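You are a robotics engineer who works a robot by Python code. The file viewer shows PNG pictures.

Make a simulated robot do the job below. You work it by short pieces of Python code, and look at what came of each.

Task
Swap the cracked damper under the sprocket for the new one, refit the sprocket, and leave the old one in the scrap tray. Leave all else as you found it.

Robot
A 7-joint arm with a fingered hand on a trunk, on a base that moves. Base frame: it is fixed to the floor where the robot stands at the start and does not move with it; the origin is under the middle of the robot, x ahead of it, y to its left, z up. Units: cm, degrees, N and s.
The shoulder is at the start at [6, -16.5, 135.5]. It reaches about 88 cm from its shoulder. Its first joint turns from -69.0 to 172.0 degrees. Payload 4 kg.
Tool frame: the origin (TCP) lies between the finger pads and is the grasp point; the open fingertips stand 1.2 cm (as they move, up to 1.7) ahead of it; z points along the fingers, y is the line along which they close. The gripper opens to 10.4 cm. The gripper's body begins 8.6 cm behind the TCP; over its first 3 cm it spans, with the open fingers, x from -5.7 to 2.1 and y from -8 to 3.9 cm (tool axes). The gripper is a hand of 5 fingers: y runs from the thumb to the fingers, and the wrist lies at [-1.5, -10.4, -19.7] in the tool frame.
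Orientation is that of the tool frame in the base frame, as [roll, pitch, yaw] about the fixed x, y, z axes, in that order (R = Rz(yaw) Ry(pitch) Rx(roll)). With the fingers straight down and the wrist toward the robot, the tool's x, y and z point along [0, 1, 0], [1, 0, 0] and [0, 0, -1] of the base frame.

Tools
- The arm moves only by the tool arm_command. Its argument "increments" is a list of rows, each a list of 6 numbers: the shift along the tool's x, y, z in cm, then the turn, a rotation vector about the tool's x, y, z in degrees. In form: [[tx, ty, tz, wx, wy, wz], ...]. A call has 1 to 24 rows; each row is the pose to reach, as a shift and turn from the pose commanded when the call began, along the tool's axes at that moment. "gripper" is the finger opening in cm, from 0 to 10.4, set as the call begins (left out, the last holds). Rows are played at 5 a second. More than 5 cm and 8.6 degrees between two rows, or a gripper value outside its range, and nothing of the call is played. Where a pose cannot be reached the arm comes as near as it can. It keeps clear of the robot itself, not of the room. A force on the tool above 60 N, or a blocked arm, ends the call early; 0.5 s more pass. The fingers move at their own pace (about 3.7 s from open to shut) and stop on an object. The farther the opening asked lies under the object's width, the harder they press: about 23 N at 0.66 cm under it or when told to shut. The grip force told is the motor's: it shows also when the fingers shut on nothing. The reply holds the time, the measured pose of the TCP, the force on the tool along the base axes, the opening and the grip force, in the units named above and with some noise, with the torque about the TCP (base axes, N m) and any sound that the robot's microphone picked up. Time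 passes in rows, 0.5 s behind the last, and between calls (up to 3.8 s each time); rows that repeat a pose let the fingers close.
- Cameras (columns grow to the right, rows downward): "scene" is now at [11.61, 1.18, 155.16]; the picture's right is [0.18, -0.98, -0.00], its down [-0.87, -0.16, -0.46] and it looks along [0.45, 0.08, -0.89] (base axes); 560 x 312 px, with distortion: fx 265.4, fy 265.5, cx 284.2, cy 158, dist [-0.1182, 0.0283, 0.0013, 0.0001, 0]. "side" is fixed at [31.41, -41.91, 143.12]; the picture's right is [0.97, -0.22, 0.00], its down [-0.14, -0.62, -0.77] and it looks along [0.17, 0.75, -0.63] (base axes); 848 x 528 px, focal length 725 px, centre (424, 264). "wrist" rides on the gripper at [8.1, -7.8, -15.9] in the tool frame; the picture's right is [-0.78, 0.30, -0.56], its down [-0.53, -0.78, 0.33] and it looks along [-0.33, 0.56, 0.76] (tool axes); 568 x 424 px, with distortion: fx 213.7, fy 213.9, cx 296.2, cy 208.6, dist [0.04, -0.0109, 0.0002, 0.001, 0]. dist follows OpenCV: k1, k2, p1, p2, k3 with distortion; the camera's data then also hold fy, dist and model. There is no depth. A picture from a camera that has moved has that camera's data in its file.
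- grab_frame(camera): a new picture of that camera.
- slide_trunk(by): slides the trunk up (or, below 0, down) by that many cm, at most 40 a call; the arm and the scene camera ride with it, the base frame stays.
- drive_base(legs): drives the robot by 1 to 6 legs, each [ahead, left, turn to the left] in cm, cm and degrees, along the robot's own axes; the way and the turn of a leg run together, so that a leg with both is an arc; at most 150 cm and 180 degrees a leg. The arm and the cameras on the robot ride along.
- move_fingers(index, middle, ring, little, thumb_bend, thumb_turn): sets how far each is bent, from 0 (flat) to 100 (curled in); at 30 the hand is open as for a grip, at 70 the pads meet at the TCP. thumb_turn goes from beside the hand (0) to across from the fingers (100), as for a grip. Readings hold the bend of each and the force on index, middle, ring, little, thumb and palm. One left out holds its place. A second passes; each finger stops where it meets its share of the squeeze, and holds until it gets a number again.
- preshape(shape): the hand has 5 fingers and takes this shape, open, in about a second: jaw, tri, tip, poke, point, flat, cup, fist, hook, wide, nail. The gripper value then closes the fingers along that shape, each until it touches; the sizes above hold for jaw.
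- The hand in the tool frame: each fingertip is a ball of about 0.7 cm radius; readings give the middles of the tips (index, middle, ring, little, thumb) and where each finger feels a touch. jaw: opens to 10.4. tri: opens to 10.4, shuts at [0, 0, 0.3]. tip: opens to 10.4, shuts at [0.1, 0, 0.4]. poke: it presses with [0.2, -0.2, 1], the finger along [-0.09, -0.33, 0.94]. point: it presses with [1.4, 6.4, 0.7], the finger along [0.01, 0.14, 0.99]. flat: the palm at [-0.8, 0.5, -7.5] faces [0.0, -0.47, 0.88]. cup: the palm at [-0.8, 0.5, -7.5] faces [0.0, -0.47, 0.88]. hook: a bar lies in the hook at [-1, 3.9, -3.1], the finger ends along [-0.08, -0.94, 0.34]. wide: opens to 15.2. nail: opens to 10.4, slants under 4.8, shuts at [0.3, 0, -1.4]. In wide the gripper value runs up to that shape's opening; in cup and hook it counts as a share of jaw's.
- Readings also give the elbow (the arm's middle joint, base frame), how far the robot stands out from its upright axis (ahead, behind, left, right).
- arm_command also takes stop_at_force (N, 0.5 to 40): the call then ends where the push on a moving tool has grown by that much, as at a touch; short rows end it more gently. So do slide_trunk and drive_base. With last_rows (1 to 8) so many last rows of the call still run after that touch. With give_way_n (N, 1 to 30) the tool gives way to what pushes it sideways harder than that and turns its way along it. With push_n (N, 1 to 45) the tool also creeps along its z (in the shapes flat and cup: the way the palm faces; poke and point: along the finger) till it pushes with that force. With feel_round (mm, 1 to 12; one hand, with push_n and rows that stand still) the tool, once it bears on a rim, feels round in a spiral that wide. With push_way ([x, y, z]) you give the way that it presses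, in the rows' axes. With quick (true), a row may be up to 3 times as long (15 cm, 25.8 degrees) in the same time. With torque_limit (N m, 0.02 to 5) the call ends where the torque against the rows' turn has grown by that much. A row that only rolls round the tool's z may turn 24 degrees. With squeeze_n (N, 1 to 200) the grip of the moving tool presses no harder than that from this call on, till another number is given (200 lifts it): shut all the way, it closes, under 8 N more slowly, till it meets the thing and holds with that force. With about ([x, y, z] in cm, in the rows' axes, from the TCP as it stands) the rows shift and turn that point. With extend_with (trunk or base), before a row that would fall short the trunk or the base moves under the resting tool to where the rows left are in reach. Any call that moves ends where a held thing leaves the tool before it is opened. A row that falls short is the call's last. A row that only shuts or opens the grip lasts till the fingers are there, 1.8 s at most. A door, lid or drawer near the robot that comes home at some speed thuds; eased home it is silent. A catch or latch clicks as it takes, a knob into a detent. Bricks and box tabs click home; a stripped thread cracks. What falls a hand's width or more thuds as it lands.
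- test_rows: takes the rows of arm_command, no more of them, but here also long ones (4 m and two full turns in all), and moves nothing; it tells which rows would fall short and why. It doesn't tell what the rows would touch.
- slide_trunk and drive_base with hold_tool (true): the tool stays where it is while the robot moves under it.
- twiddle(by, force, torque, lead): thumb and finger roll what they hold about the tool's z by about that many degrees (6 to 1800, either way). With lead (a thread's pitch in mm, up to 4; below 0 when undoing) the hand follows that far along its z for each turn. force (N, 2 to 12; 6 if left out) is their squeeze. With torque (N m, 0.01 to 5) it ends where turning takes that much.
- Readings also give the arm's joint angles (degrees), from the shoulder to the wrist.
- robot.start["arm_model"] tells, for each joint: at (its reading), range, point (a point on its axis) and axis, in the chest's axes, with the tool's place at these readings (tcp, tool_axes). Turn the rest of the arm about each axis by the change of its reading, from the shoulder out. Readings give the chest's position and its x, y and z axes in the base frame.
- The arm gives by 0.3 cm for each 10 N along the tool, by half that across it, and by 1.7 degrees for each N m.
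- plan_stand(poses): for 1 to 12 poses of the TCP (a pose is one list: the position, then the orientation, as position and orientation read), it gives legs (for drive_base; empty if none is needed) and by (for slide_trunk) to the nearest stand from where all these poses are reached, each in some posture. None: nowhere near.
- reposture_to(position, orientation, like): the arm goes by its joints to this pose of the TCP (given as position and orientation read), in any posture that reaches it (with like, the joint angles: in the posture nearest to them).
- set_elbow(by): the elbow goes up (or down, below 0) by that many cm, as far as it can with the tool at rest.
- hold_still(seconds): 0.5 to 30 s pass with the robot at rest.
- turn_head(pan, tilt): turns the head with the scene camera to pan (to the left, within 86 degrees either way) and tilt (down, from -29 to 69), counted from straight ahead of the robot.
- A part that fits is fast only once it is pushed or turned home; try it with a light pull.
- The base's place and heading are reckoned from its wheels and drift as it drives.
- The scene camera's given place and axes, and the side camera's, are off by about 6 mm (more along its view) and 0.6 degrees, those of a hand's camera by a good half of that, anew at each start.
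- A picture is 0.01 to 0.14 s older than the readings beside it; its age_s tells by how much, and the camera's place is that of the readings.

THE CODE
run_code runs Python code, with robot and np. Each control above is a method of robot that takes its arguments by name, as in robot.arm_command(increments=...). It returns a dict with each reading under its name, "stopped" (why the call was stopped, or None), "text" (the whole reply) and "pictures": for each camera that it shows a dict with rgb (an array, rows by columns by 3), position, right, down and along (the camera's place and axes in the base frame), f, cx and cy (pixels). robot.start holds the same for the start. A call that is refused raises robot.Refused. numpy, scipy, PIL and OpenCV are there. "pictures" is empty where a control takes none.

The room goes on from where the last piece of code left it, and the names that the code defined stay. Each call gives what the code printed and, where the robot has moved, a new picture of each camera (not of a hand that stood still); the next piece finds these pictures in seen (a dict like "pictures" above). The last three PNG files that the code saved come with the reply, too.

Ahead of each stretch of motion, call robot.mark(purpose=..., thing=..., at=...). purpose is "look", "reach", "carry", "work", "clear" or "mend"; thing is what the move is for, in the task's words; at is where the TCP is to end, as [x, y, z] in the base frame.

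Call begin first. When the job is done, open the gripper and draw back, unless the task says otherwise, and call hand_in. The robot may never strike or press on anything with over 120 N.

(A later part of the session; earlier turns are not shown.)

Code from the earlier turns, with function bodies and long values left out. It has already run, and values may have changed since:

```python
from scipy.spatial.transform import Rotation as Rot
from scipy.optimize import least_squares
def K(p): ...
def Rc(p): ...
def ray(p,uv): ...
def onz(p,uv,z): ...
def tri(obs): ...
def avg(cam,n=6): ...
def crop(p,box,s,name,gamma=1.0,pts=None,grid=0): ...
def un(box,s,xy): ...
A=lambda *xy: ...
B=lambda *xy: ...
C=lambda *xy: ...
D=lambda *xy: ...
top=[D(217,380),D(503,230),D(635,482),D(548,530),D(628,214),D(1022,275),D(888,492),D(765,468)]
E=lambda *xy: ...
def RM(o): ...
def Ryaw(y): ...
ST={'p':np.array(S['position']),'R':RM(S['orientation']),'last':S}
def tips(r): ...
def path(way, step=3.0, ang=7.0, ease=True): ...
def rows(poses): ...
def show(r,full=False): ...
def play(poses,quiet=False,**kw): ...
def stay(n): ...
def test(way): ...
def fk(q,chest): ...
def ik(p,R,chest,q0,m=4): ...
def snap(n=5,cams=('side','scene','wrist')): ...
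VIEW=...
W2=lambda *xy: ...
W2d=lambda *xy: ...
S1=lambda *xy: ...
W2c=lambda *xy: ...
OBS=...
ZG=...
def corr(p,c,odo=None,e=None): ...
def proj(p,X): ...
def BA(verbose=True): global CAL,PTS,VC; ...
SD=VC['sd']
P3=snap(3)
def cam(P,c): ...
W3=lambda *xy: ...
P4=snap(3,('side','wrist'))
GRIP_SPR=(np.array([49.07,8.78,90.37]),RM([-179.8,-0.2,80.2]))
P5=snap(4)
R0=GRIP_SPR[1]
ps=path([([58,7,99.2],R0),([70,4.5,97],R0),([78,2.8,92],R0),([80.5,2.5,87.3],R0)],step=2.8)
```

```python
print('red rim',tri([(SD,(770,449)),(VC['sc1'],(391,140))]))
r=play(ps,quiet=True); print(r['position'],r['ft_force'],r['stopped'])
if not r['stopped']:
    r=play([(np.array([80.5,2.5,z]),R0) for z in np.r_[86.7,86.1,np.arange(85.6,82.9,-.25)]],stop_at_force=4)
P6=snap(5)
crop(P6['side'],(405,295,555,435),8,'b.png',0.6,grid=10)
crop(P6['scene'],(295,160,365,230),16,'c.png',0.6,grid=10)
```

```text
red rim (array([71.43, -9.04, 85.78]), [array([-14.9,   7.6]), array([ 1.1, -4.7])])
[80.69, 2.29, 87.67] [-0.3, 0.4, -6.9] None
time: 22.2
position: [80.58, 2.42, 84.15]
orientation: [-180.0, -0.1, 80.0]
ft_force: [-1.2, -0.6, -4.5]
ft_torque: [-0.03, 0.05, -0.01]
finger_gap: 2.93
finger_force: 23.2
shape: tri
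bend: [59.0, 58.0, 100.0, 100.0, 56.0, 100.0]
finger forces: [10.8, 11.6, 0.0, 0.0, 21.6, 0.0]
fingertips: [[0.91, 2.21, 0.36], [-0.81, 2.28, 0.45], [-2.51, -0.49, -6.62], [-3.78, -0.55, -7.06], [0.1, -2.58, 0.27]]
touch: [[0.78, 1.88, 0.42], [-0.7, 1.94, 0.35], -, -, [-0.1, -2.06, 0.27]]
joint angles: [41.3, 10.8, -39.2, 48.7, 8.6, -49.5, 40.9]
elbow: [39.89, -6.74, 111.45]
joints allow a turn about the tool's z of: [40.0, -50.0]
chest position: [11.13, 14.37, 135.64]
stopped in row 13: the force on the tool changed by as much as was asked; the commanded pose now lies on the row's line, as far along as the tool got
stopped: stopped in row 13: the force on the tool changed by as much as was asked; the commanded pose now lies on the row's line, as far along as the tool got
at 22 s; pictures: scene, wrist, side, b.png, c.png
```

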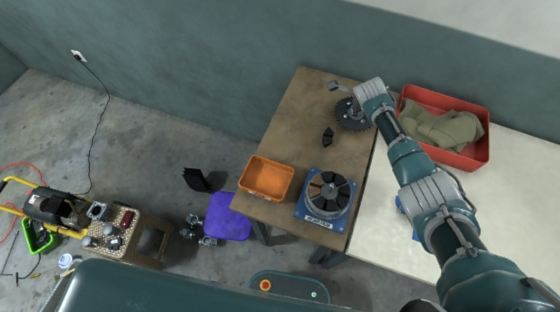

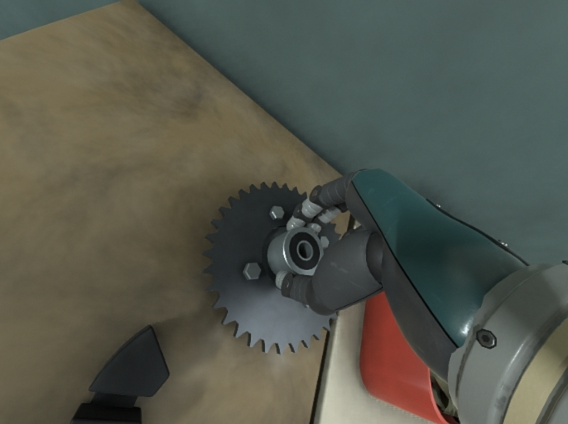

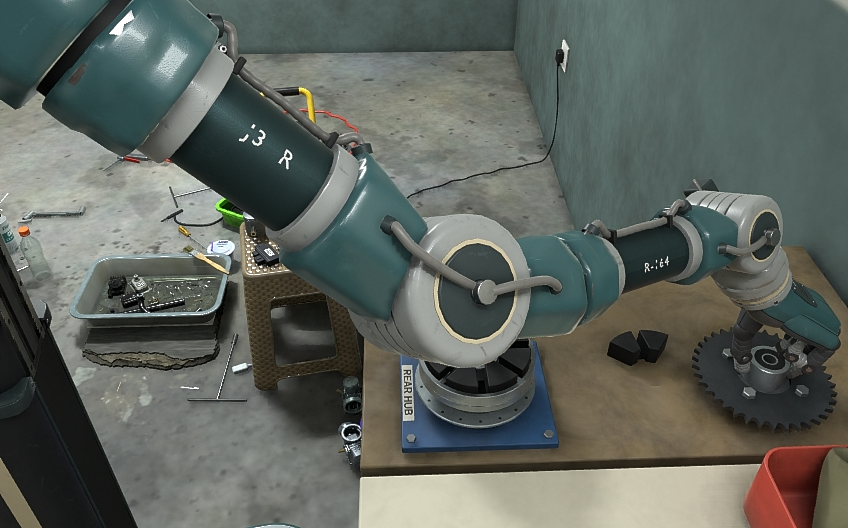

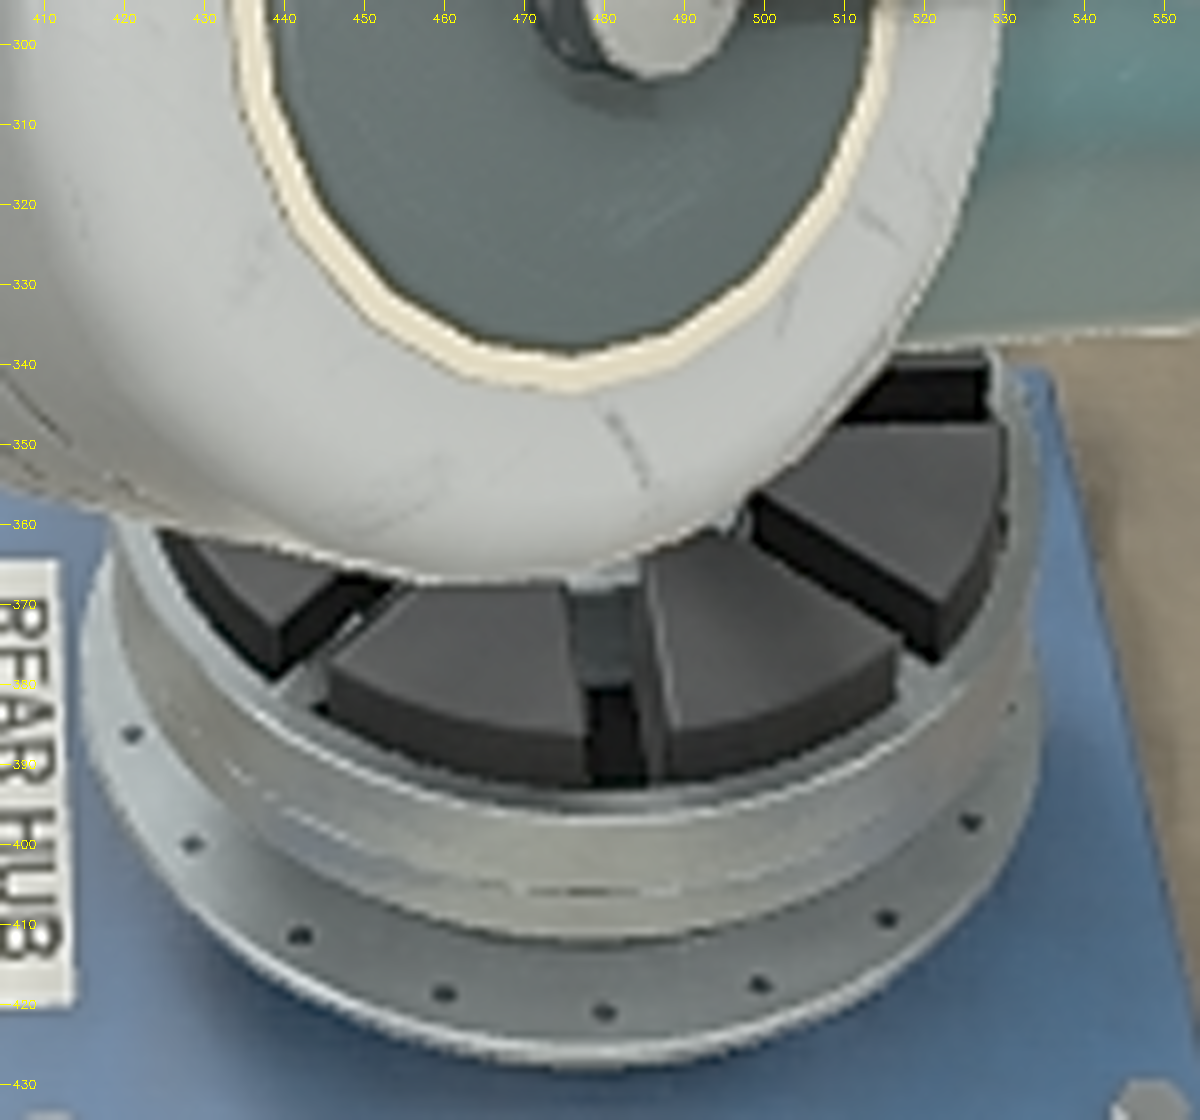

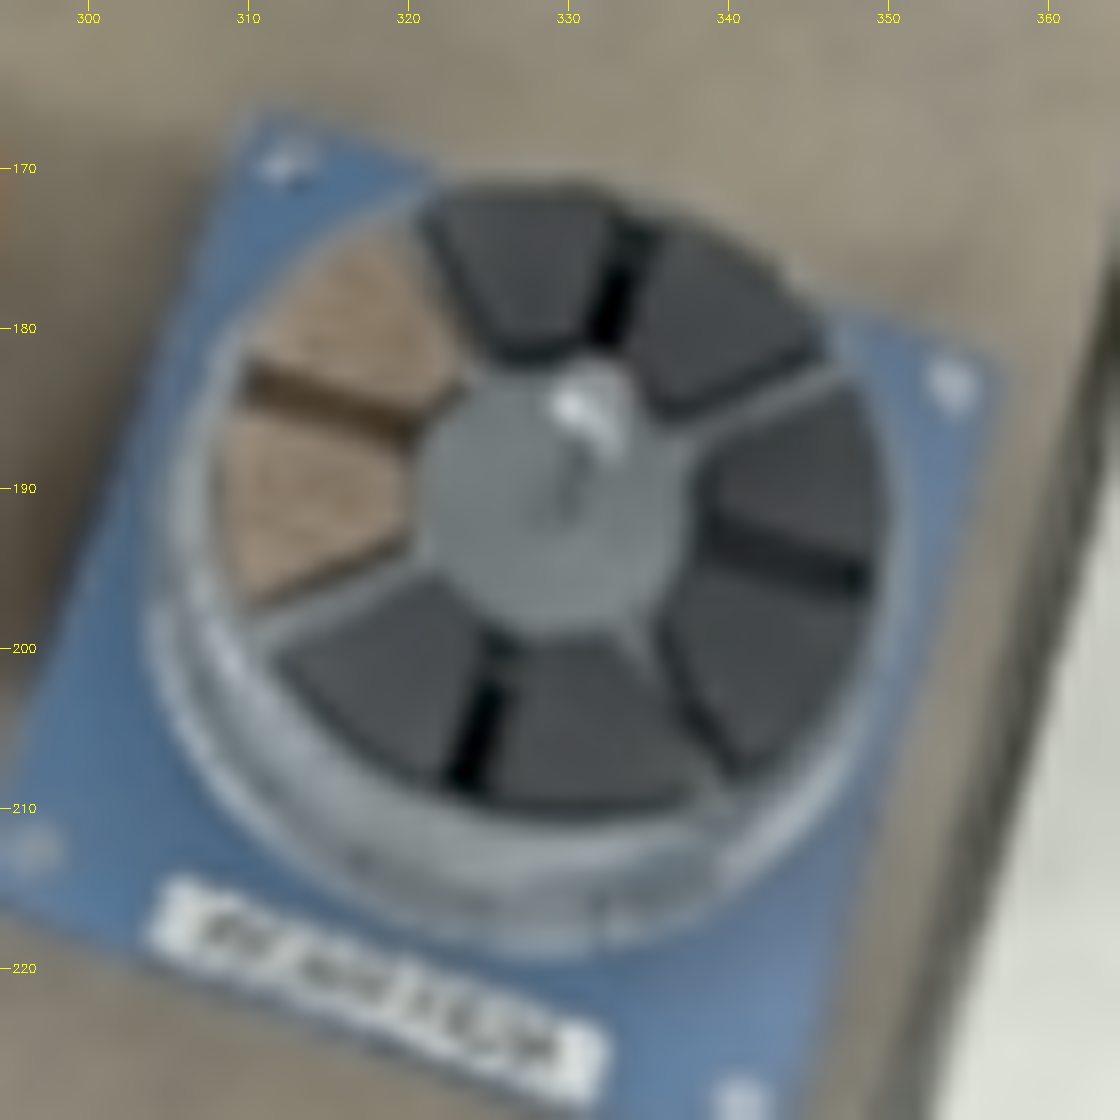

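```python
crop(P6['wrist'],(60,310,190,424),9,'a.png',0.5,grid=10)
crop(P5['side'],(412,315,540,420),10,'b.png',0.5,grid=10)
crop(P5['side'],(420,190,560,300),9,'c.png',0.6,grid=10,pts=proj(SD,tips(P5['r'])))
```

```text
at 22 s; pictures: a.png, b.png, c.png
```

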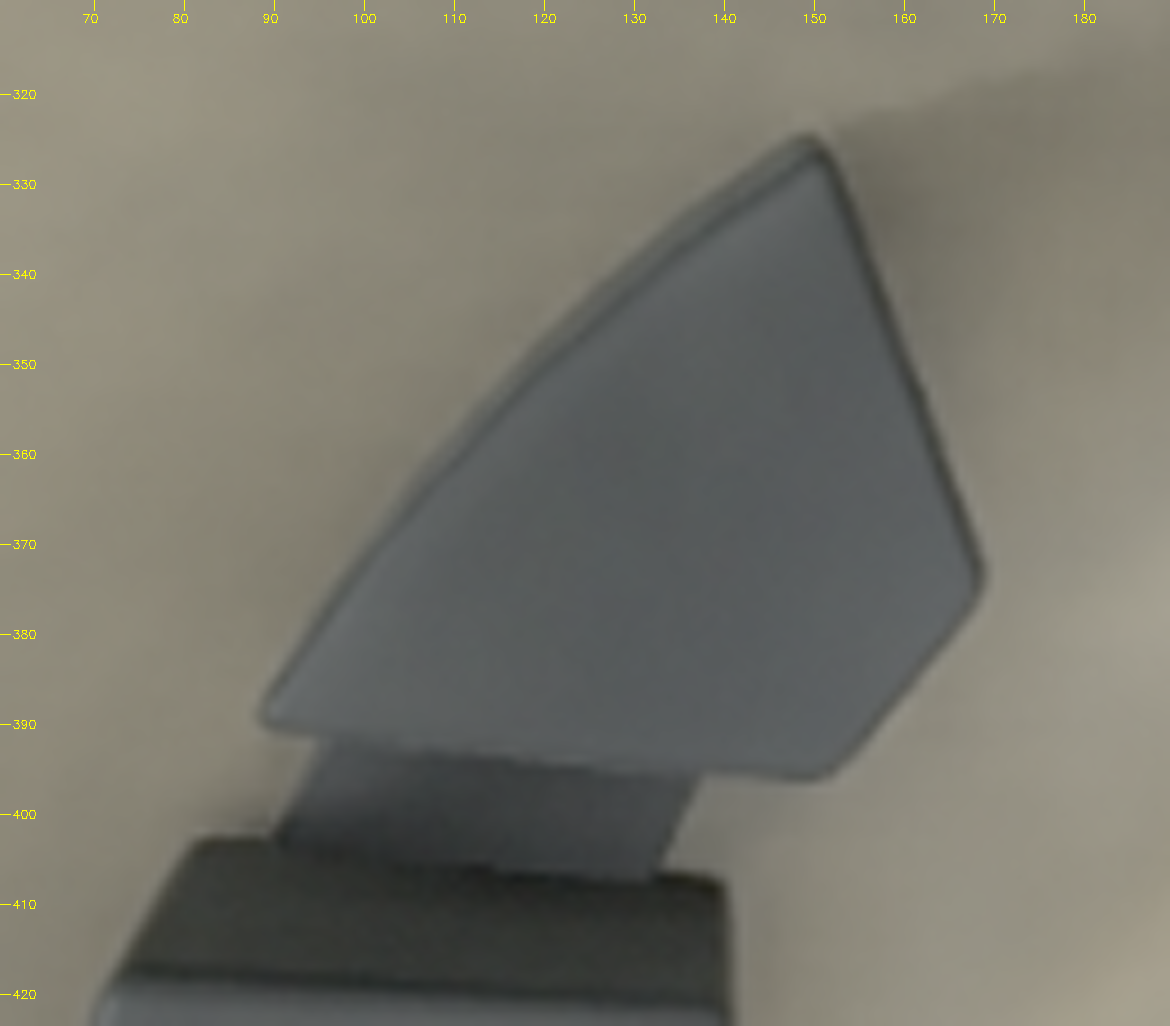

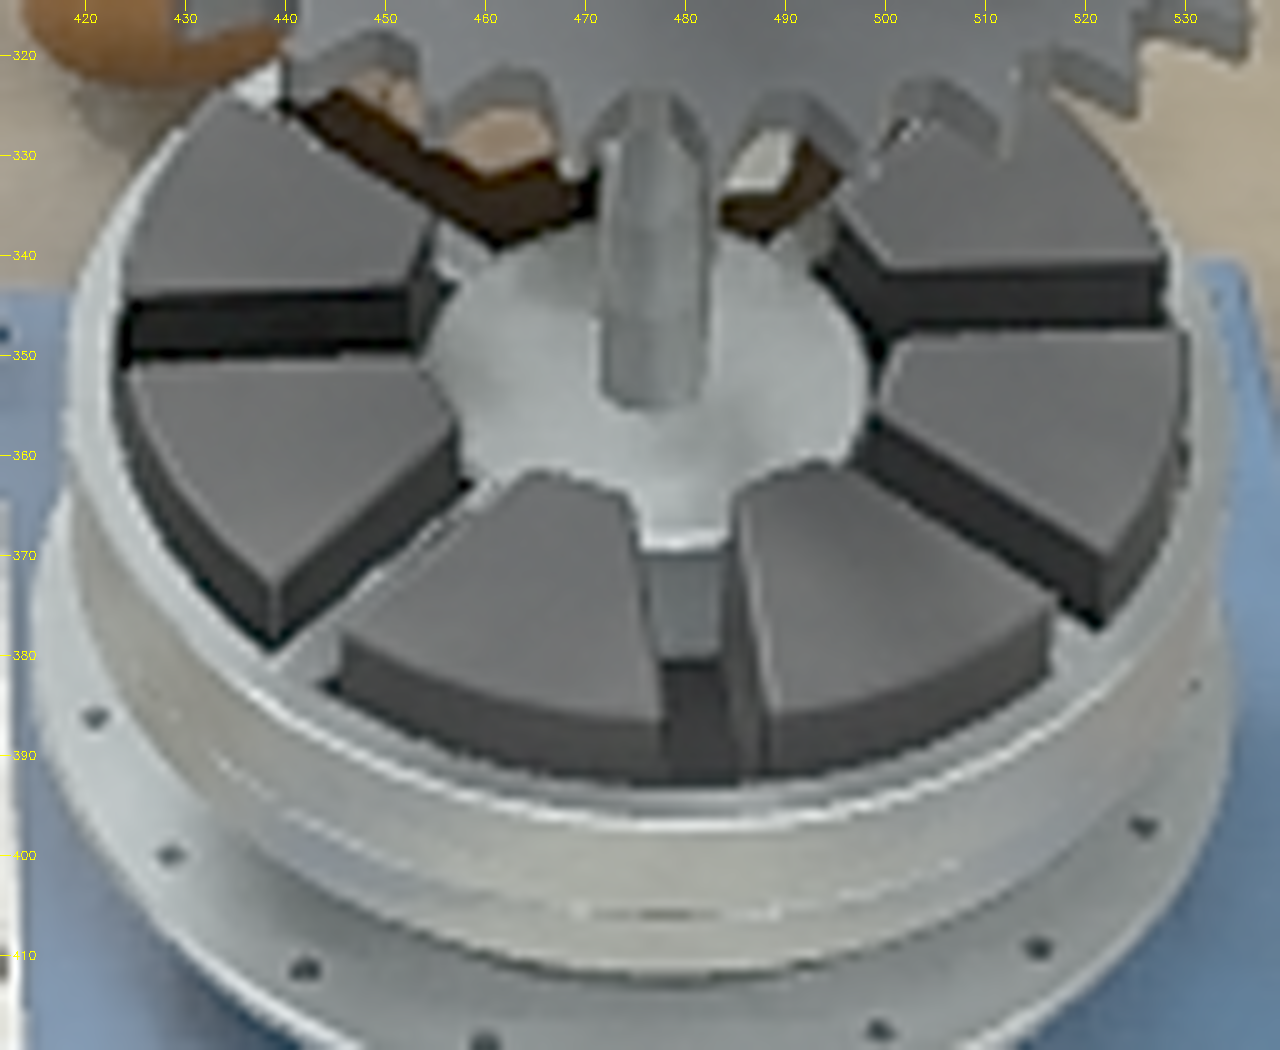

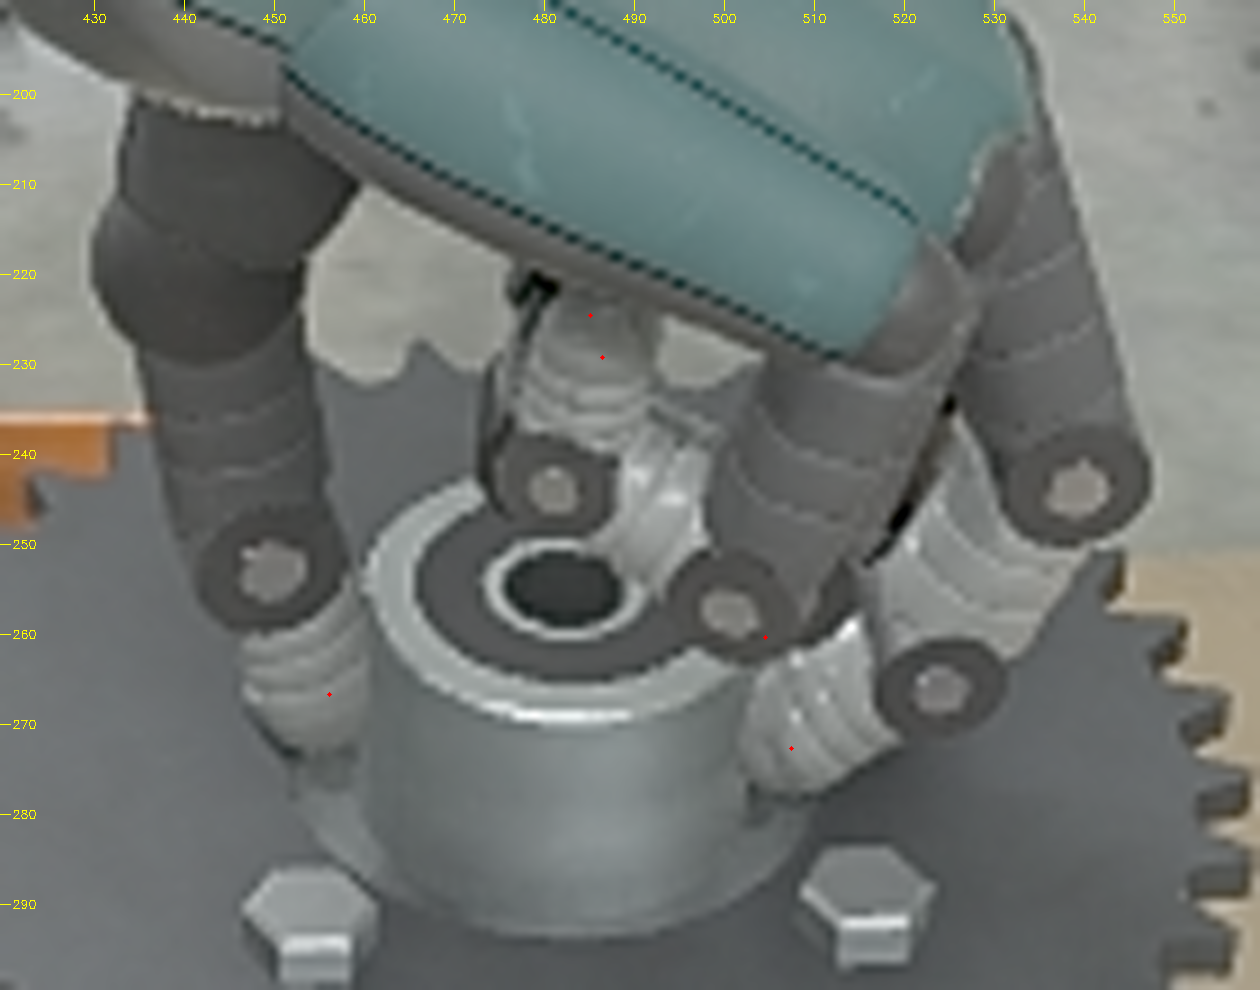

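```python
W6=lambda *xy:un((60,310),9,xy);H5=lambda *xy:un((412,315),10,xy)
VIEW['w6']=(P6['wrist'],'wrist',0)
for n,u in {'d4':(248,726),'d5':(826,140),'d6':(992,582),'d7':(826,782)}.items():
    print(n,proj(cam(P6,'wrist'),PTS[n])[0]-W6(*u)); OBS[n]['w6']=W6(*u)
VIEW['w5']=(P5['wrist'],'wrist',0)
for n,u in {'bNL':(35,783),'lab1':(113,857),'lab2':(146,803),'lab4':(399,969),'pNR':(502,1014),'tNR':(462,1212)}.items():
    print(n,proj(cam(P5,'wrist'),PTS[n])[0]-W3(*u)); OBS[n]['w5']=W3(*u)
OBS['tNL'].pop('w1')
BA(False);SD=VC['sd'];print()
for n in('boss','axle','sb1','sb3','tNR','d0','d3','d4','d5','d6','d7','e0'):print(n,PTS[n])
HUB=PTS['axle'][:2]
def dcorners(g):  # damper frame: x radial, y tangential ; g=(ri,ro,halfslot,endoffset, endangle)
    ri,ro,h,eo,ea=g;o={}
    for s,nm in((1,'L'),(-1,'R')):
        for r_,rn in((ri,'i'),(ro,'o')):
            o[nm+'s'+rn]=np.array([np.sqrt(r_**2-h*h),s*h]);a=np.radians(ea)-np.arcsin(eo/r_);o[nm+'e'+rn]=r_*np.array([np.cos(a),s*np.sin(a)])
    return o
def R2(a): a=np.radians(a);return np.array([[np.cos(a),-np.sin(a)],[np.sin(a),np.cos(a)]])
hubobs=[(1,'Reo',(226,97)),(1,'Rei',(434,216)),(1,'Rsi',(408,289)),(1,'Rso',(128,298)),(1,'Lso',(128,368)),(1,'Lsi',(415,354)),(1,'Lei',(457,425)),(1,'Leo',(274,584)),
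(2,'Reo',(343,630)),(2,'Rei',(530,468)),(2,'Rsi',(630,493)),(2,'Rso',(661,721)),(2,'Lso',(775,714)),(2,'Lsi',(737,489)),(2,'Lei',(828,459)),(2,'Leo',(1053,602)),
(3,'Reo',(1107,555)),(3,'Rei',(876,413)),(3,'Rsi',(895,338)),(3,'Rso',(1180,330)),(3,'Lso',(1164,261)),(3,'Lsi',(887,270)),(3,'Lei',(836,204)),(0,'Lei',(484,180))]
newobs=list(zip(['Leo','Lso','Lsi','Lei','Rso','Reo','Rei','Rsi'],top))
def f(x):
    c=dcorners(x[:5]);o=[]
    for k,n,u in hubobs: o.append(proj(SD,np.r_[HUB+R2(x[5]+90*k)@c[n],x[6]])[0]-H5(*u))
    for i,(n,u) in enumerate(newobs):
        X=np.r_[x[7:9]+R2(x[9])@c[n],x[10]];o.append(proj(SD,X)[0]-u)
        for v,uu in OBS.get('d%d'%i,{}).items():
            if v[0]=='w':o.append(proj(VC[v],X)[0]-uu)
    return np.concatenate(o)
s=least_squares(f,[2.3,5.5,.55,.4,45,79.5,87.6,69.6,7,87,82.2]);print(s.x,np.std(s.fun));G=s.x[:5];DX=s.x
for z in(86.4,86.6,86.8,87):
    print(z,'rim',[round(np.linalg.norm(onz(SD,H5(*u),z)[:2]-HUB),2) for u in[(690,828),(68,420),(1232,390)]],'rimin',[round(np.linalg.norm(onz(SD,H5(*u),z)[:2]-HUB),2) for u in[(690,788),(113,400),(1190,400)]],'disc',[round(np.linalg.norm(onz(SD,H5(*u),z)[:2]-HUB),2) for u in[(685,550),(870,380),(590,222),(730,228),(430,335)]],'axle',[round(np.linalg.norm(onz(SD,H5(*u),z)[:2]-HUB),2) for u in[(655,412),(600,372),(705,372)]])
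```

```text
d4 [ 0.35 -6.41]
d5 [-4.45 -2.28]
d6 [-3.72 -2.74]
d7 [-0.94 -4.87]
bNL [0.07 1.04]
lab1 [-0.26  0.62]
lab2 [-0.29  0.96]
lab4 [-0.01  0.35]
pNR [0.18 0.85]
tNR [1.04 0.86]
{'side': array([ 0.21,  0.21, -0.3 , -0.06,  0.13,  0.05]), 'scene': array([-0.22,  0.1 , -0.11,  0.02, -0.25, -0.13]), 'wrist': array([-0.23, -0.04,  0.26,  0.17, -0.05,  0.38])} [ 0.01 -0.04 -0.14] cost 68.01420393085638 166 sig first pt [0.07 0.08 0.11] sig wrist [0.09 0.07 0.1  0.09 0.12 0.13]
sd [-1.43 -0.44];sd [-0.89  0.53];sd [ 0.   -0.13];w2 [-1.02  0.33];w2 [-0.24  0.22];w2 [ 0.88 -1.15];
boss [49.08  8.65 91.52]
axle [49.07  8.66 92.26]
sb1 [45.68  6.36 89.82]
sb3 [52.48 10.96 89.82]
tNR [35.19  2.1  79.93]
d0 [66.3  11.15 82.31]
d3 [68.24  8.91 82.31]
d4 [70.44 12.17 82.35]
d5 [73.53 10.65 82.34]
d6 [71.23  8.62 82.33]
d7 [70.23  9.14 82.33]
e0 [66.32 11.19 80.01]
[ 2.61  5.59  0.51  0.41 44.73 80.21 88.05 69.57  6.64 86.17 82.35] 0.39148533675843966
86.4 rim [np.float64(5.59), np.float64(6.16), np.float64(6.34)] rimin [np.float64(5.06), np.float64(5.69), np.float64(5.87)] disc [np.float64(1.86), np.float64(2.53), np.float64(3.03), np.float64(3.11), np.float64(2.59)] axle [np.float64(0.19), np.float64(0.86), np.float64(1.01)]
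86.6 rim [np.float64(5.75), np.float64(6.16), np.float64(6.29)] rimin [np.float64(5.24), np.float64(5.68), np.float64(5.82)] disc [np.float64(2.03), np.float64(2.46), np.float64(2.84), np.float64(2.92), np.float64(2.51)] axle [np.float64(0.1), np.float64(0.71), np.float64(0.86)]
86.8 rim [np.float64(5.92), np.float64(6.17), np.float64(6.24)] rimin [np.float64(5.41), np.float64(5.68), np.float64(5.78)] disc [np.float64(2.21), np.float64(2.41), np.float64(2.65), np.float64(2.72), np.float64(2.45)] axle [np.float64(0.24), np.float64(0.59), np.float64(0.73)]
87 rim [np.float64(6.09), np.float64(6.18), np.float64(6.2)] rimin [np.float64(5.58), np.float64(5.68), np.float64(5.74)] disc [np.float64(2.39), np.float64(2.37), np.float64(2.45), np.float64(2.53), np.float64(2.39)] axle [np.float64(0.43), np.float64(0.52), np.float64(0.64)]
at 22 s; pictures: none, as the robot has not moved
```

```python
def Rg(a,t): return Ryaw(a+90)@Rot.from_euler('x',t,degrees=True).as_matrix()
def pol(r_,a,z,t=0,c=None):
    c=HUB if c is None else c
    return np.r_[c+R2(a)@np.array([r_,t]),z]
AH=80.0
ST['p']=np.array([80.55,2.45,84.15])
robot.mark(purpose='clear',thing='sprocket',at=[79,3,90])
r=play([(ST['p']+[0,0,-.08],R0)]*4,gripper=6.0,quiet=True); print(r['position'],r['orientation'],r['finger_gap'],r['finger forces'])
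P7=snap(3,('side','wrist'))
ps=path([([80.3,2.5,88],R0),([76,4,92.5],Rg(3,1)),([66,8,95],Rg(35,4)),(pol(5.8,AH,94.5),Rg(AH,8))],step=3.0,ang=7.5)
t=robot.test_rows(increments=rows(ps+[(pol(5.8,AH,87.5),Rg(AH,8))]));print(len(ps),t['text'])
if t['text'].startswith('every') and r['finger_gap']>5.5:
    robot.mark(purpose='reach',thing='cracked damper',at=pol(5.8,AH,87.6).tolist())
    r=play(ps)
    r=robot.move_fingers(index=73,middle=73,ring=100,little=100,thumb_bend=46,thumb_turn=100);show(r);ST['last']=r
    P8=snap(5)
    crop(P8['wrist'],(180,170,380,370),6,'a.png',0.6,grid=20,pts=proj(cam(P8,'wrist'),tips(r)))
```

```text
[80.47, 2.22, 84.1] [179.8, -0.1, 80.0] 6.14 [0.0, 0.2, 0.0, 0.0, 0.2, 0.0]
15 every row is in reach
fingertips at the last pose, as now bent (base frame): [[49.9, 18.0, 86.4], [51.6, 17.7, 86.4], [52.5, 14.0, 93.0], [53.7, 13.8, 93.6], [49.4, 10.6, 87.6]]
time: 28.3
position: [49.97, 14.42, 94.18]
orientation: [-171.7, 0.1, 170.0]
ft_force: [-0.2, -0.6, -0.2]
ft_torque: [0.0, -0.01, 0.01]
finger_gap: 6.14
finger_force: 0.0
shape: tri
bend: [47.0, 47.0, 95.0, 96.0, 46.0, 99.0]
finger forces: [0.0, 0.1, 0.0, 0.0, 0.0, 0.0]
fingertips: [[0.8, 3.68, 0.39], [-0.88, 3.77, 0.42], [-2.48, -0.67, -5.61], [-3.61, -0.82, -6.23], [0.01, -3.76, 0.35]]
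joint angles: [31.6, 34.3, -56.3, 112.7, 55.2, -72.9, -20.8]
elbow: [32.73, -19.56, 111.17]
joints allow a turn about the tool's z of: [130.0, -180.0]
chest position: [10.78, 14.43, 135.47]
stopped: None
time: 29.6
position: [49.98, 14.41, 94.19]
orientation: [-171.7, 0.1, 170.0]
ft_force: [-0.7, -0.4, 0.0]
mean force: [0.24, 0.1, -0.04]
ft_torque: [-0.01, 0.01, -0.03]
finger_gap: 2.83
finger_force: 0.1
shape: fingers
bend: [72.0, 72.0, 100.0, 100.0, 49.0, 99.0]
finger forces: [0.0, 0.0, 0.0, 0.1, 0.0, 0.1]
fingertips: [[0.59, 0.39, 0.26], [-0.92, 0.38, 0.02], [-2.49, -0.87, -6.21], [-3.62, -0.87, -6.78], [0.05, -3.9, 0.3]]
joint angles: [31.6, 34.3, -56.3, 112.7, 55.2, -72.9, -20.8]
elbow: [32.73, -19.56, 111.17]
chest position: [10.78, 14.43, 135.47]
stopped: None
at 30 s; pictures: scene, wrist, side, a.png
```

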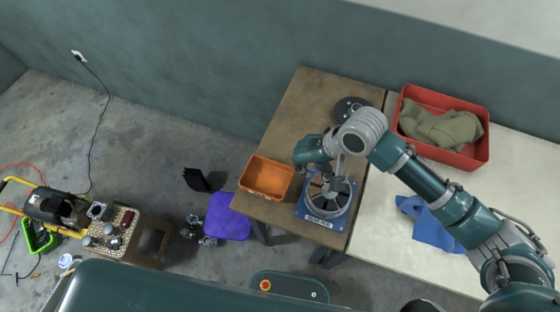

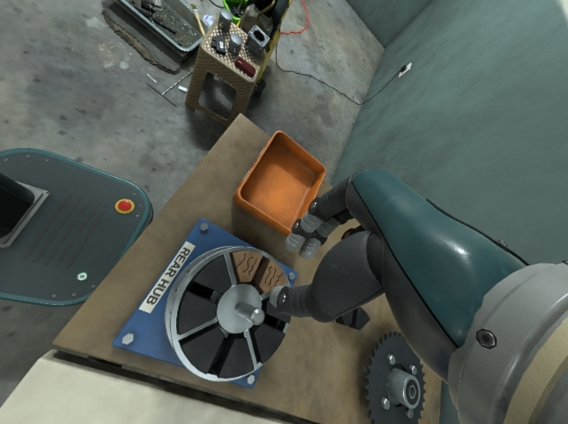

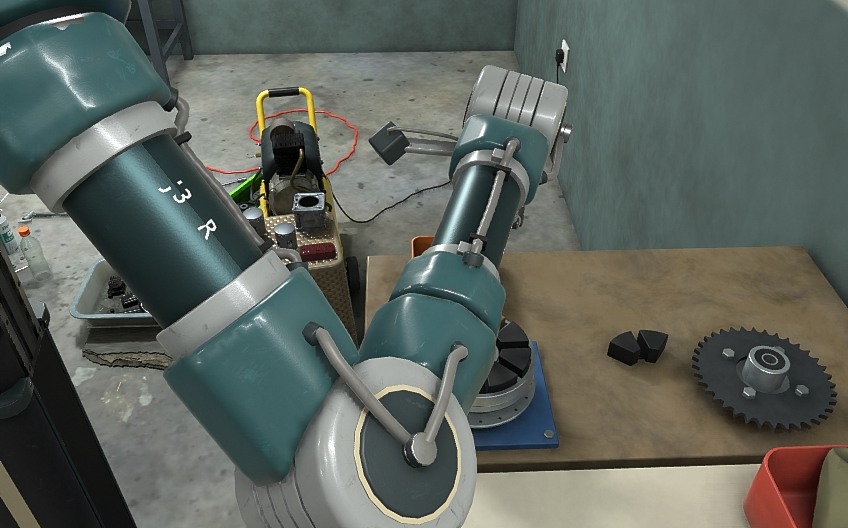

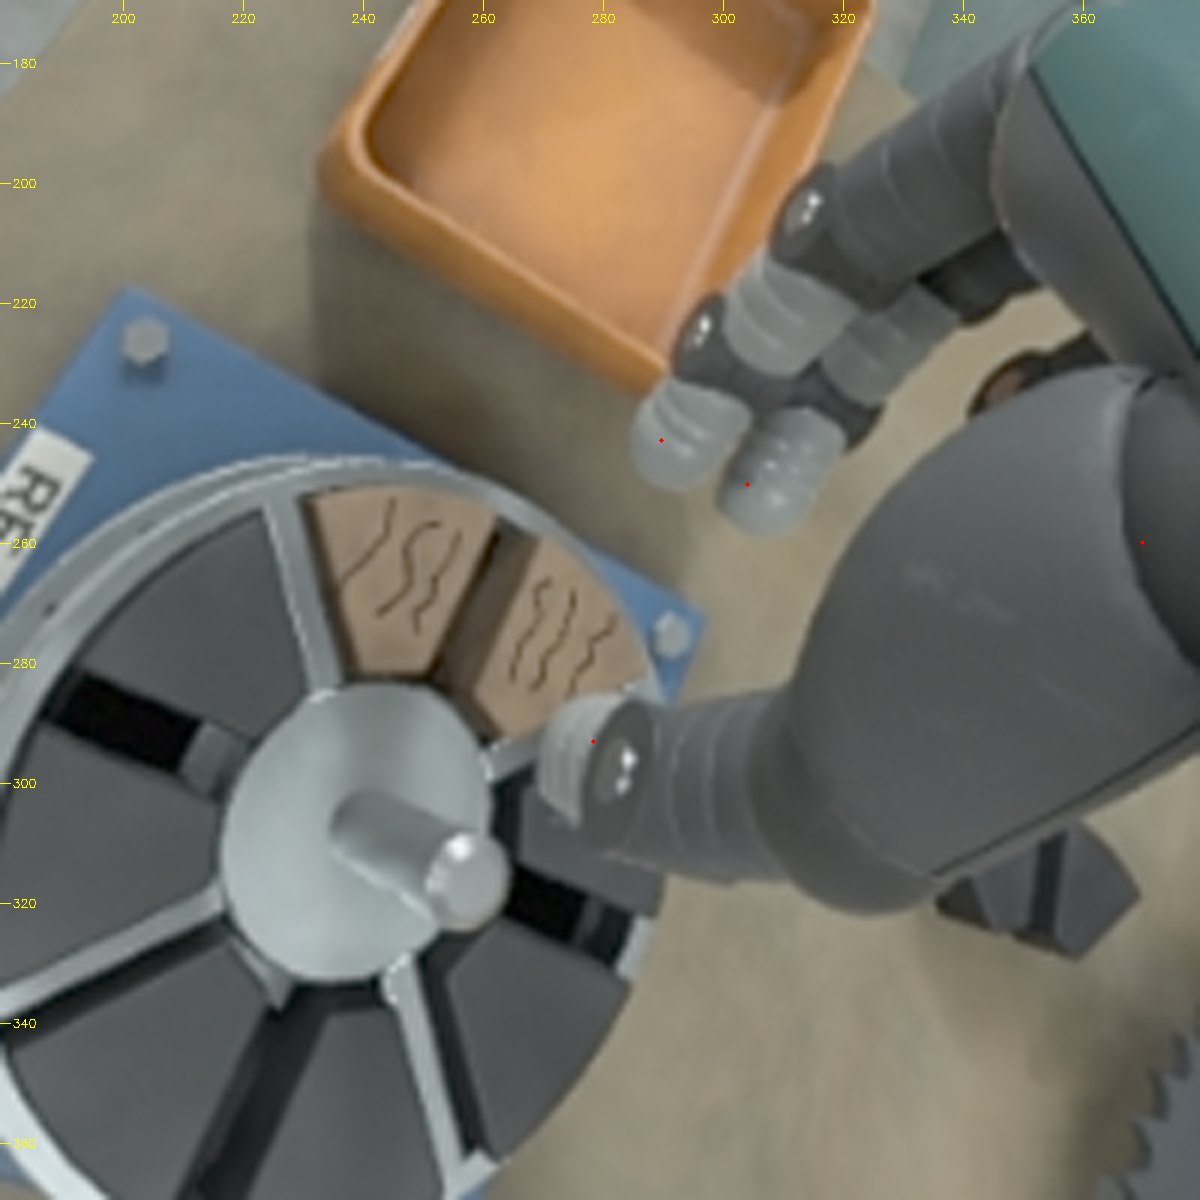

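```python
cw=cam(P8,'wrist')
DC=dcorners(G)
hp=np.array([np.r_[HUB+R2(DX[5]+90*k)@v,DX[6]] for k in range(4) for v in DC.values()])
crop(P8['wrist'],(100,205,310,400),6,'a.png',0.55,grid=20,pts=proj(cw,np.r_[hp,np.array([PTS[n] for n in PTS if n[:2]!='sb'])]))
crop(P8['wrist'],(260,190,360,320),9,'b.png',0.6,grid=10,pts=proj(cw,tips(P8['r'])))
crop(P8['wrist'],(30,90,450,424),3,'c.png',0.6,grid=20,pts=proj(cw,np.array([PTS[n] for n in PTS if n[0] in 'td'])))
```

```text
at 30 s; pictures: a.png, b.png, c.png
```

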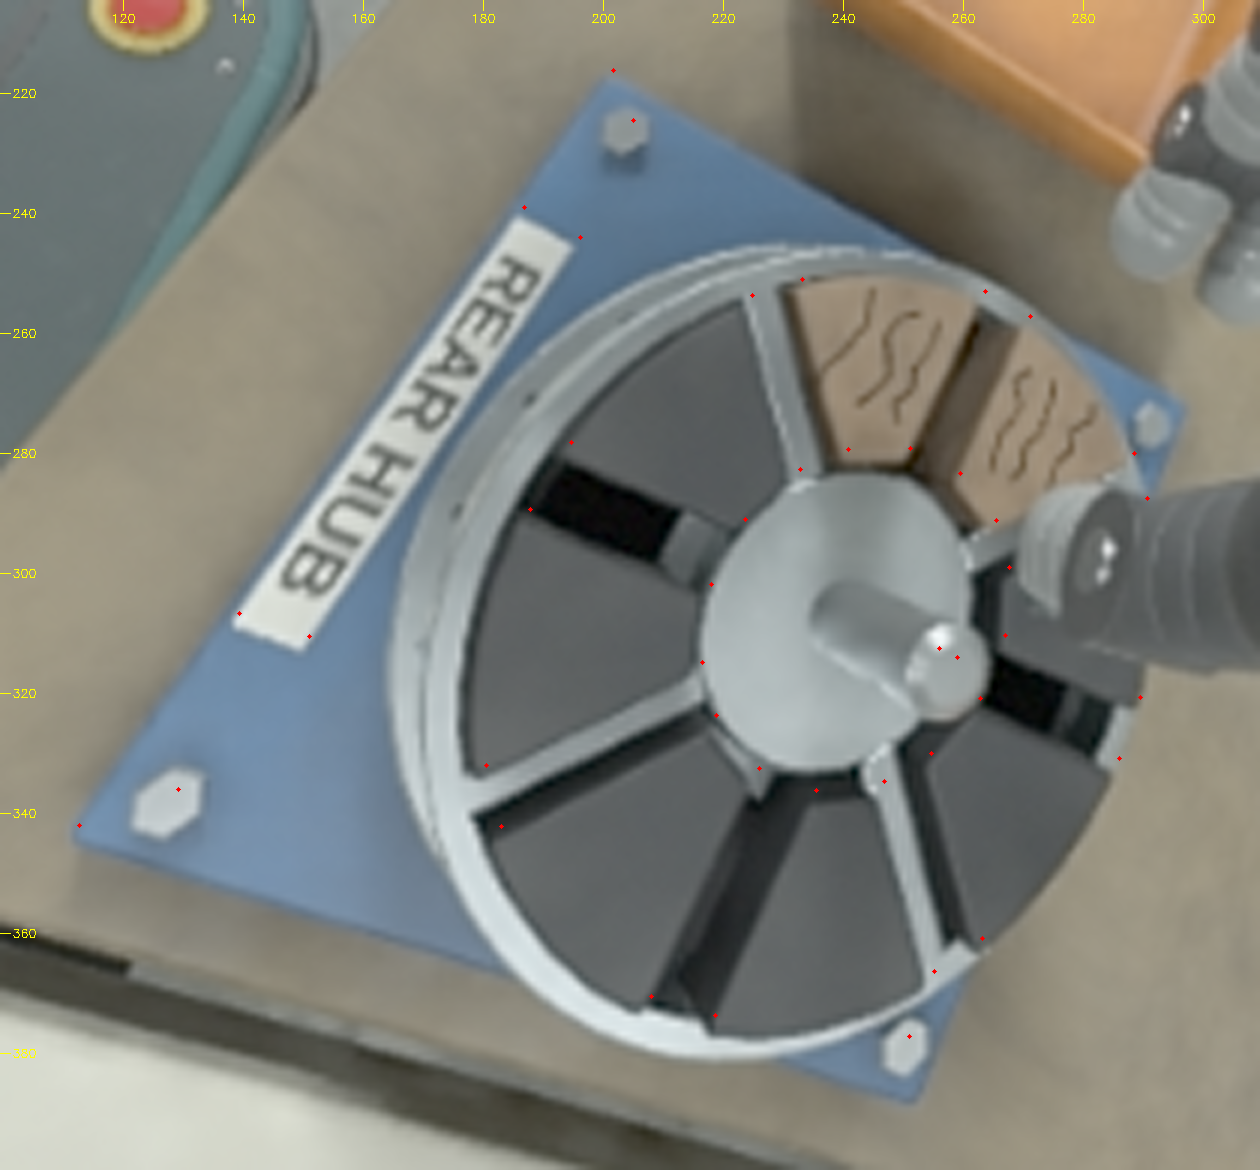

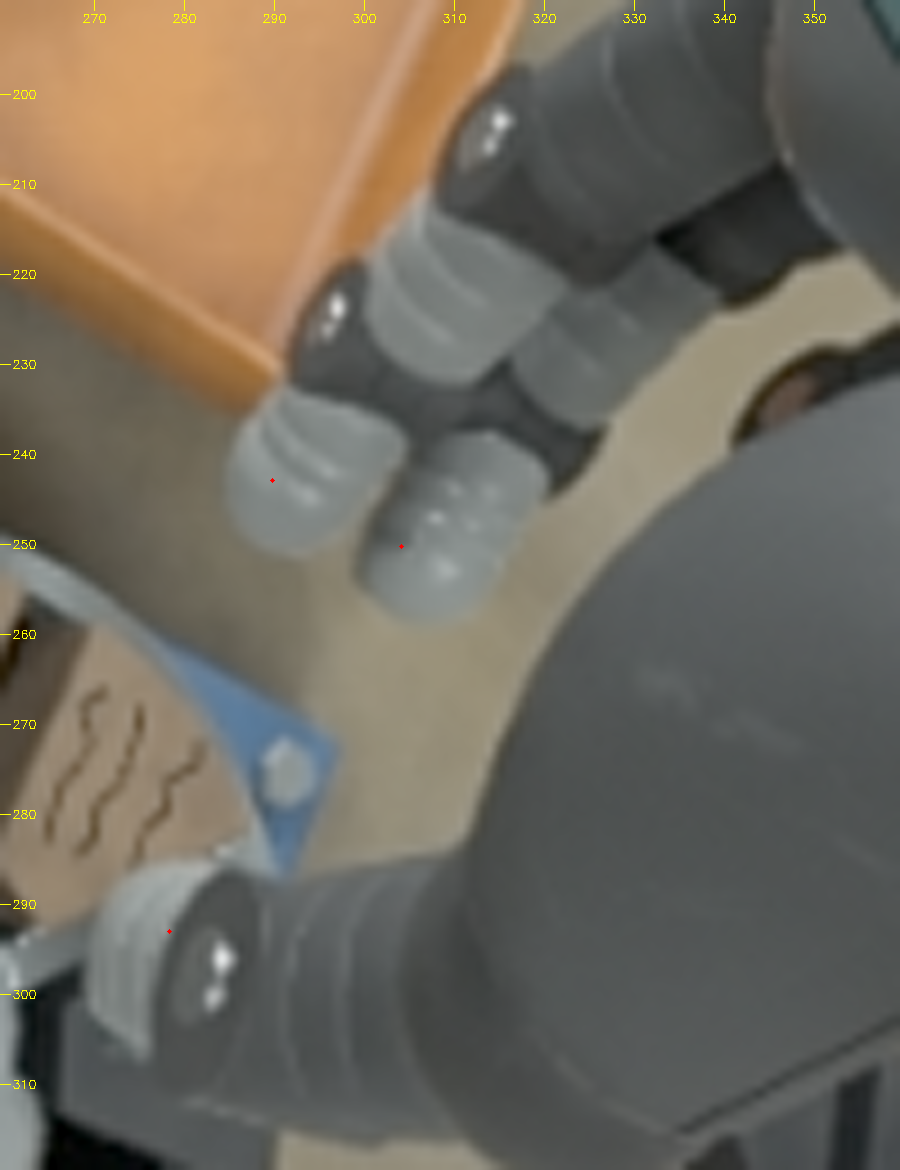

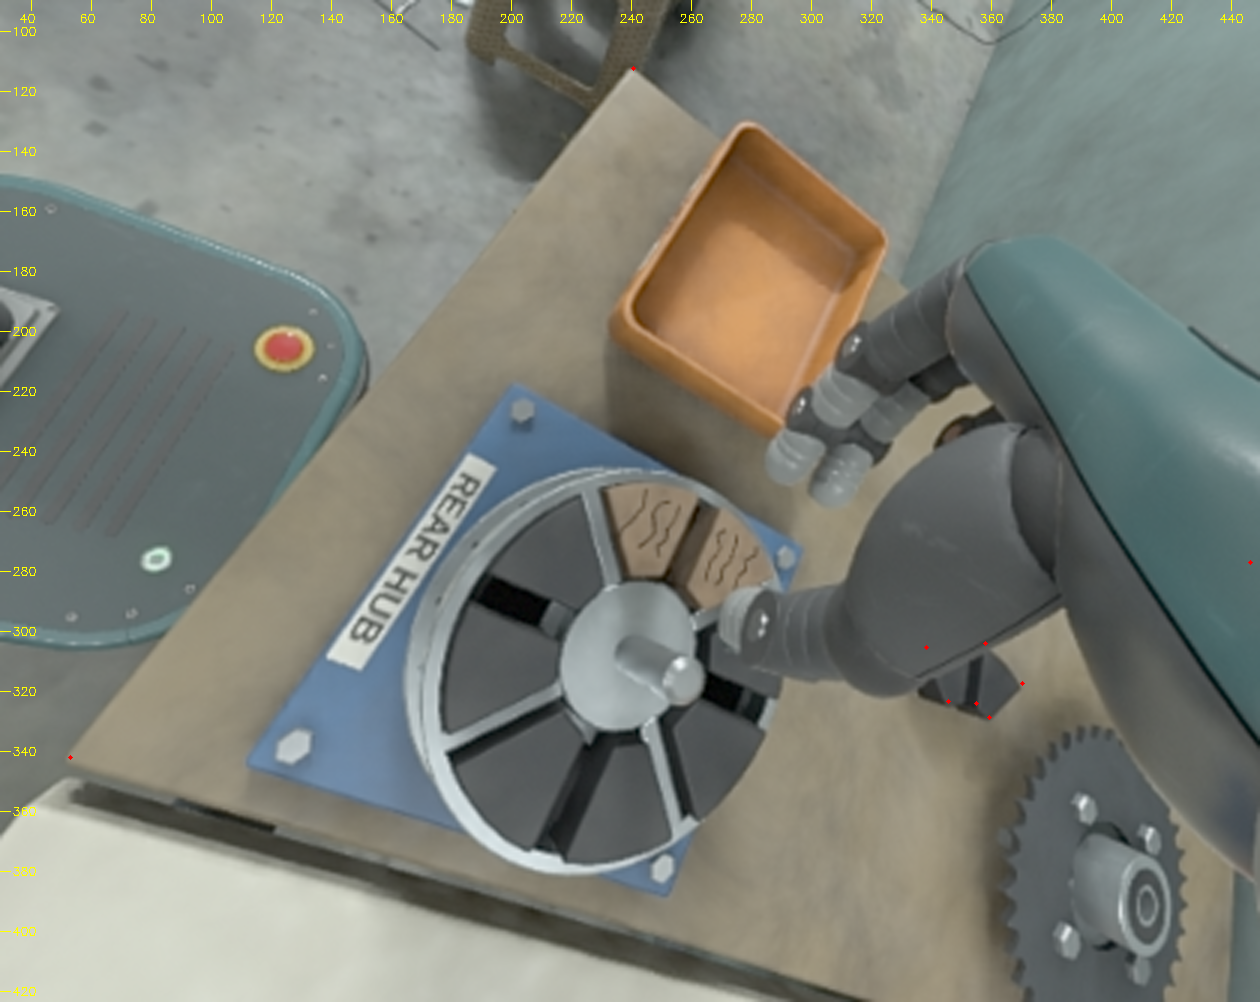

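```python
W8=lambda *xy:un((100,205),6,xy);W8c=lambda *xy:un((30,90),3,xy);W8a=lambda *xy:un((180,170),6,xy)
VIEW['w8']=(P8['wrist'],'wrist',0)
for n,u in {'bNL':(626,130),'bNR':(168,803),'bFR':(906,1046),'lab1':(519,216),'lab2':(574,246),'lab3':(301,651),'lab4':(231,625),'pNR':(71,838),'pNL':(609,75),'axle':(951,671)}.items(): OBS[n]['w8']=W8(*u)
OBS['tNL']['w8']=W8c(631,70)
OBS['d5']['w8']=W8a(1143,893);OBS['d6']['w8']=W8a(1076,961)
OBS['bFL']={'w8':W8(1151,424),'w3':W3(435,206),'w5':W3(345,316),'sc1':S1(663,471)}
ZG[1].append('bFL')
for k,n,u in [(1,'Reo',(741,304)),(1,'Lso',(519,519)),(1,'Leo',(473,778)),(2,'Reo',(490,840)),(2,'Rso',(640,1013)),(2,'Lso',(708,1033)),(2,'Leo',(927,987)),(3,'Reo',(977,954)),(3,'Rso',(1113,772)),(0,'Lei',(842,463))]:
    OBS['h%d%s'%(k,n)]={'w8':W8(*u),'sd':H5(*[o[2] for o in hubobs if o[:2]==(k,n)][0])}
ZG.append([n for n in OBS if n[0]=='h'])
BA(False);SD=VC['sd'];print()
for n in OBS:
    if 'w8' in OBS[n]: print(n,PTS[n],{v:np.round(proj(VC[v],PTS[n])[0]-u,1).tolist() for v,u in OBS[n].items() if v[0]=='w'})
for v in('w2','w3','w5','w6','w8'): print(v,proj(VC[v],PTS['axle' if v!='w6' else 'd5'])-proj(corr(VIEW[v][0],CAL['wrist']),PTS['axle' if v!='w6' else 'd5']))
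cw=VC['w8'];print(proj(cw,tips(P8['r'])))
HUB=PTS['axle'][:2];ZT=PTS['h1Reo'][2]
for n,u in {'Leo':(793,291),'Lso':(980,303),'Lsi':(904,461),'Lei':(842,463),'Rso':(1022,327),'Reo':(1130,466),'Rei':(989,532),'Rsi':(953,487)}.items():
    print(n,R2(-80)@(onz(cw,W8(*u),ZT)[:2]-HUB),DC[n])
```

```text
{'side': array([ 0.18,  0.23, -0.38, -0.08,  0.2 ,  0.05]), 'scene': array([-0.18,  0.11, -0.06,  0.06, -0.19, -0.11]), 'wrist': array([-0.14, -0.03,  0.36,  0.18, -0.03,  0.42])} [ 0.02 -0.04 -0.13] cost 81.10509331907451 218 sig first pt [0.04 0.04 0.1 ] sig wrist [0.06 0.05 0.09 0.08 0.08 0.1 ]
sd [-2.12 -0.91];sd [-1.69  0.07];sd [-0.54 -0.56];w2 [-1.98  0.23];w2 [-1.12  0.15];w2 [-0.37 -0.84];
axle [49.12  8.56 92.27] {'w2': [0.2, -0.2], 'w3': [0.0, -0.1], 'w8': [-0.0, -0.1]}
bNR [40.83  3.48 81.53] {'w2': [0.1, -0.1], 'w0': [-0.0, 0.6], 'w8': [-0.0, -0.1]}
bNL [43.25 16.31 81.51] {'w2': [-0.3, -0.1], 'w0': [-0.1, 0.2], 'w3': [0.4, 0.1], 'w5': [-0.0, 0.2], 'w8': [0.2, -0.3]}
bFR [54.96  0.8  81.51] {'w8': [-0.1, 0.0]}
pNR [39.75  2.75 81.07] {'w2': [0.6, 0.0], 'w3': [0.1, -0.1], 'w5': [-0.1, 0.1], 'w8': [-0.2, 0.0]}
pNL [42.52 17.31 81.1 ] {'w2': [-0.3, 0.4], 'w8': [-0.1, 0.3]}
lab1 [42.01 13.99 81.14] {'w2': [0.0, -0.1], 'w3': [-0.1, -0.1], 'w5': [-0.1, -0.1], 'w8': [-0.2, -0.1]}
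lab2 [43.21 13.75 81.14] {'w2': [-0.2, -0.0], 'w3': [0.4, -0.3], 'w5': [-0.3, 0.3], 'w8': [0.0, -0.1]}
lab3 [41.68  5.86 81.14] {'w2': [0.1, -0.1], 'w8': [-0.1, -0.3]}
lab4 [40.5   6.07 81.14] {'w2': [-0.1, -0.1], 'w3': [0.1, -0.0], 'w5': [-0.0, -0.2], 'w8': [-0.1, -0.1]}
tNL [41.76 36.19 79.95] {'w0': [0.3, -0.4], 'w8': [-0.0, 0.1]}
d5 [73.6  10.55 82.35] {'w2': [0.2, 0.4], 'w6': [-0.4, 0.0], 'w8': [-0.1, 0.1]}
d6 [71.3   8.51 82.34] {'w2': [0.1, 0.4], 'w6': [-0.2, 0.1], 'w8': [0.1, 0.0]}
bFL [57.43 13.64 81.51] {'w8': [0.8, -0.1], 'w3': [-0.1, 0.2], 'w5': [-0.1, 0.1]}
h1Reo [45.51 12.82 88.05] {'w8': [0.1, 0.4]}
h1Lso [43.53  9.02 88.07] {'w8': [0.2, 0.1]}
h1Leo [44.29  5.72 88.09] {'w8': [0.2, 0.0]}
h2Reo [44.82  5.01 88.07] {'w8': [0.2, 0.1]}
h2Rso [47.63  3.15 88.06] {'w8': [-0.0, 0.0]}
h2Lso [48.73  2.97 88.07] {'w8': [0.3, 0.1]}
h2Leo [51.95  3.74 88.08] {'w8': [-0.2, -0.1]}
h3Reo [52.68  4.23 88.08] {'w8': [-0.1, -0.1]}
h3Rso [54.47  7.06 88.08] {'w8': [-0.1, -0.1]}
h0Lei [47.96 10.86 88.08] {'w8': [-0.3, -0.2]}
w2 [[ 0.22 -0.53]]
w3 [[-0.43  0.27]]
w5 [[ 0.05 -0.55]]
w6 [[0.62 0.  ]]
w8 [[-0.1   0.26]]
[[288.53 243.15]
 [302.99 250.57]
 [368.85 260.26]
 [387.12 266.61]
 [276.92 293.7 ]]
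Leo [4.17 3.66] [4.25 3.64]
Lso [5.52 0.5 ] [5.57 0.51]
Lsi [2.52 0.51] [2.56 0.51]
Lei [2.06 1.5 ] [2.12 1.53]
Rso [ 5.5  -0.46] [ 5.57 -0.51]
Reo [ 4.2  -3.65] [ 4.25 -3.64]
Rei [ 2.09 -1.51] [ 2.12 -1.53]
Rsi [ 2.49 -0.53] [ 2.56 -0.51]
at 30 s; pictures: none, as the robot has not moved
```

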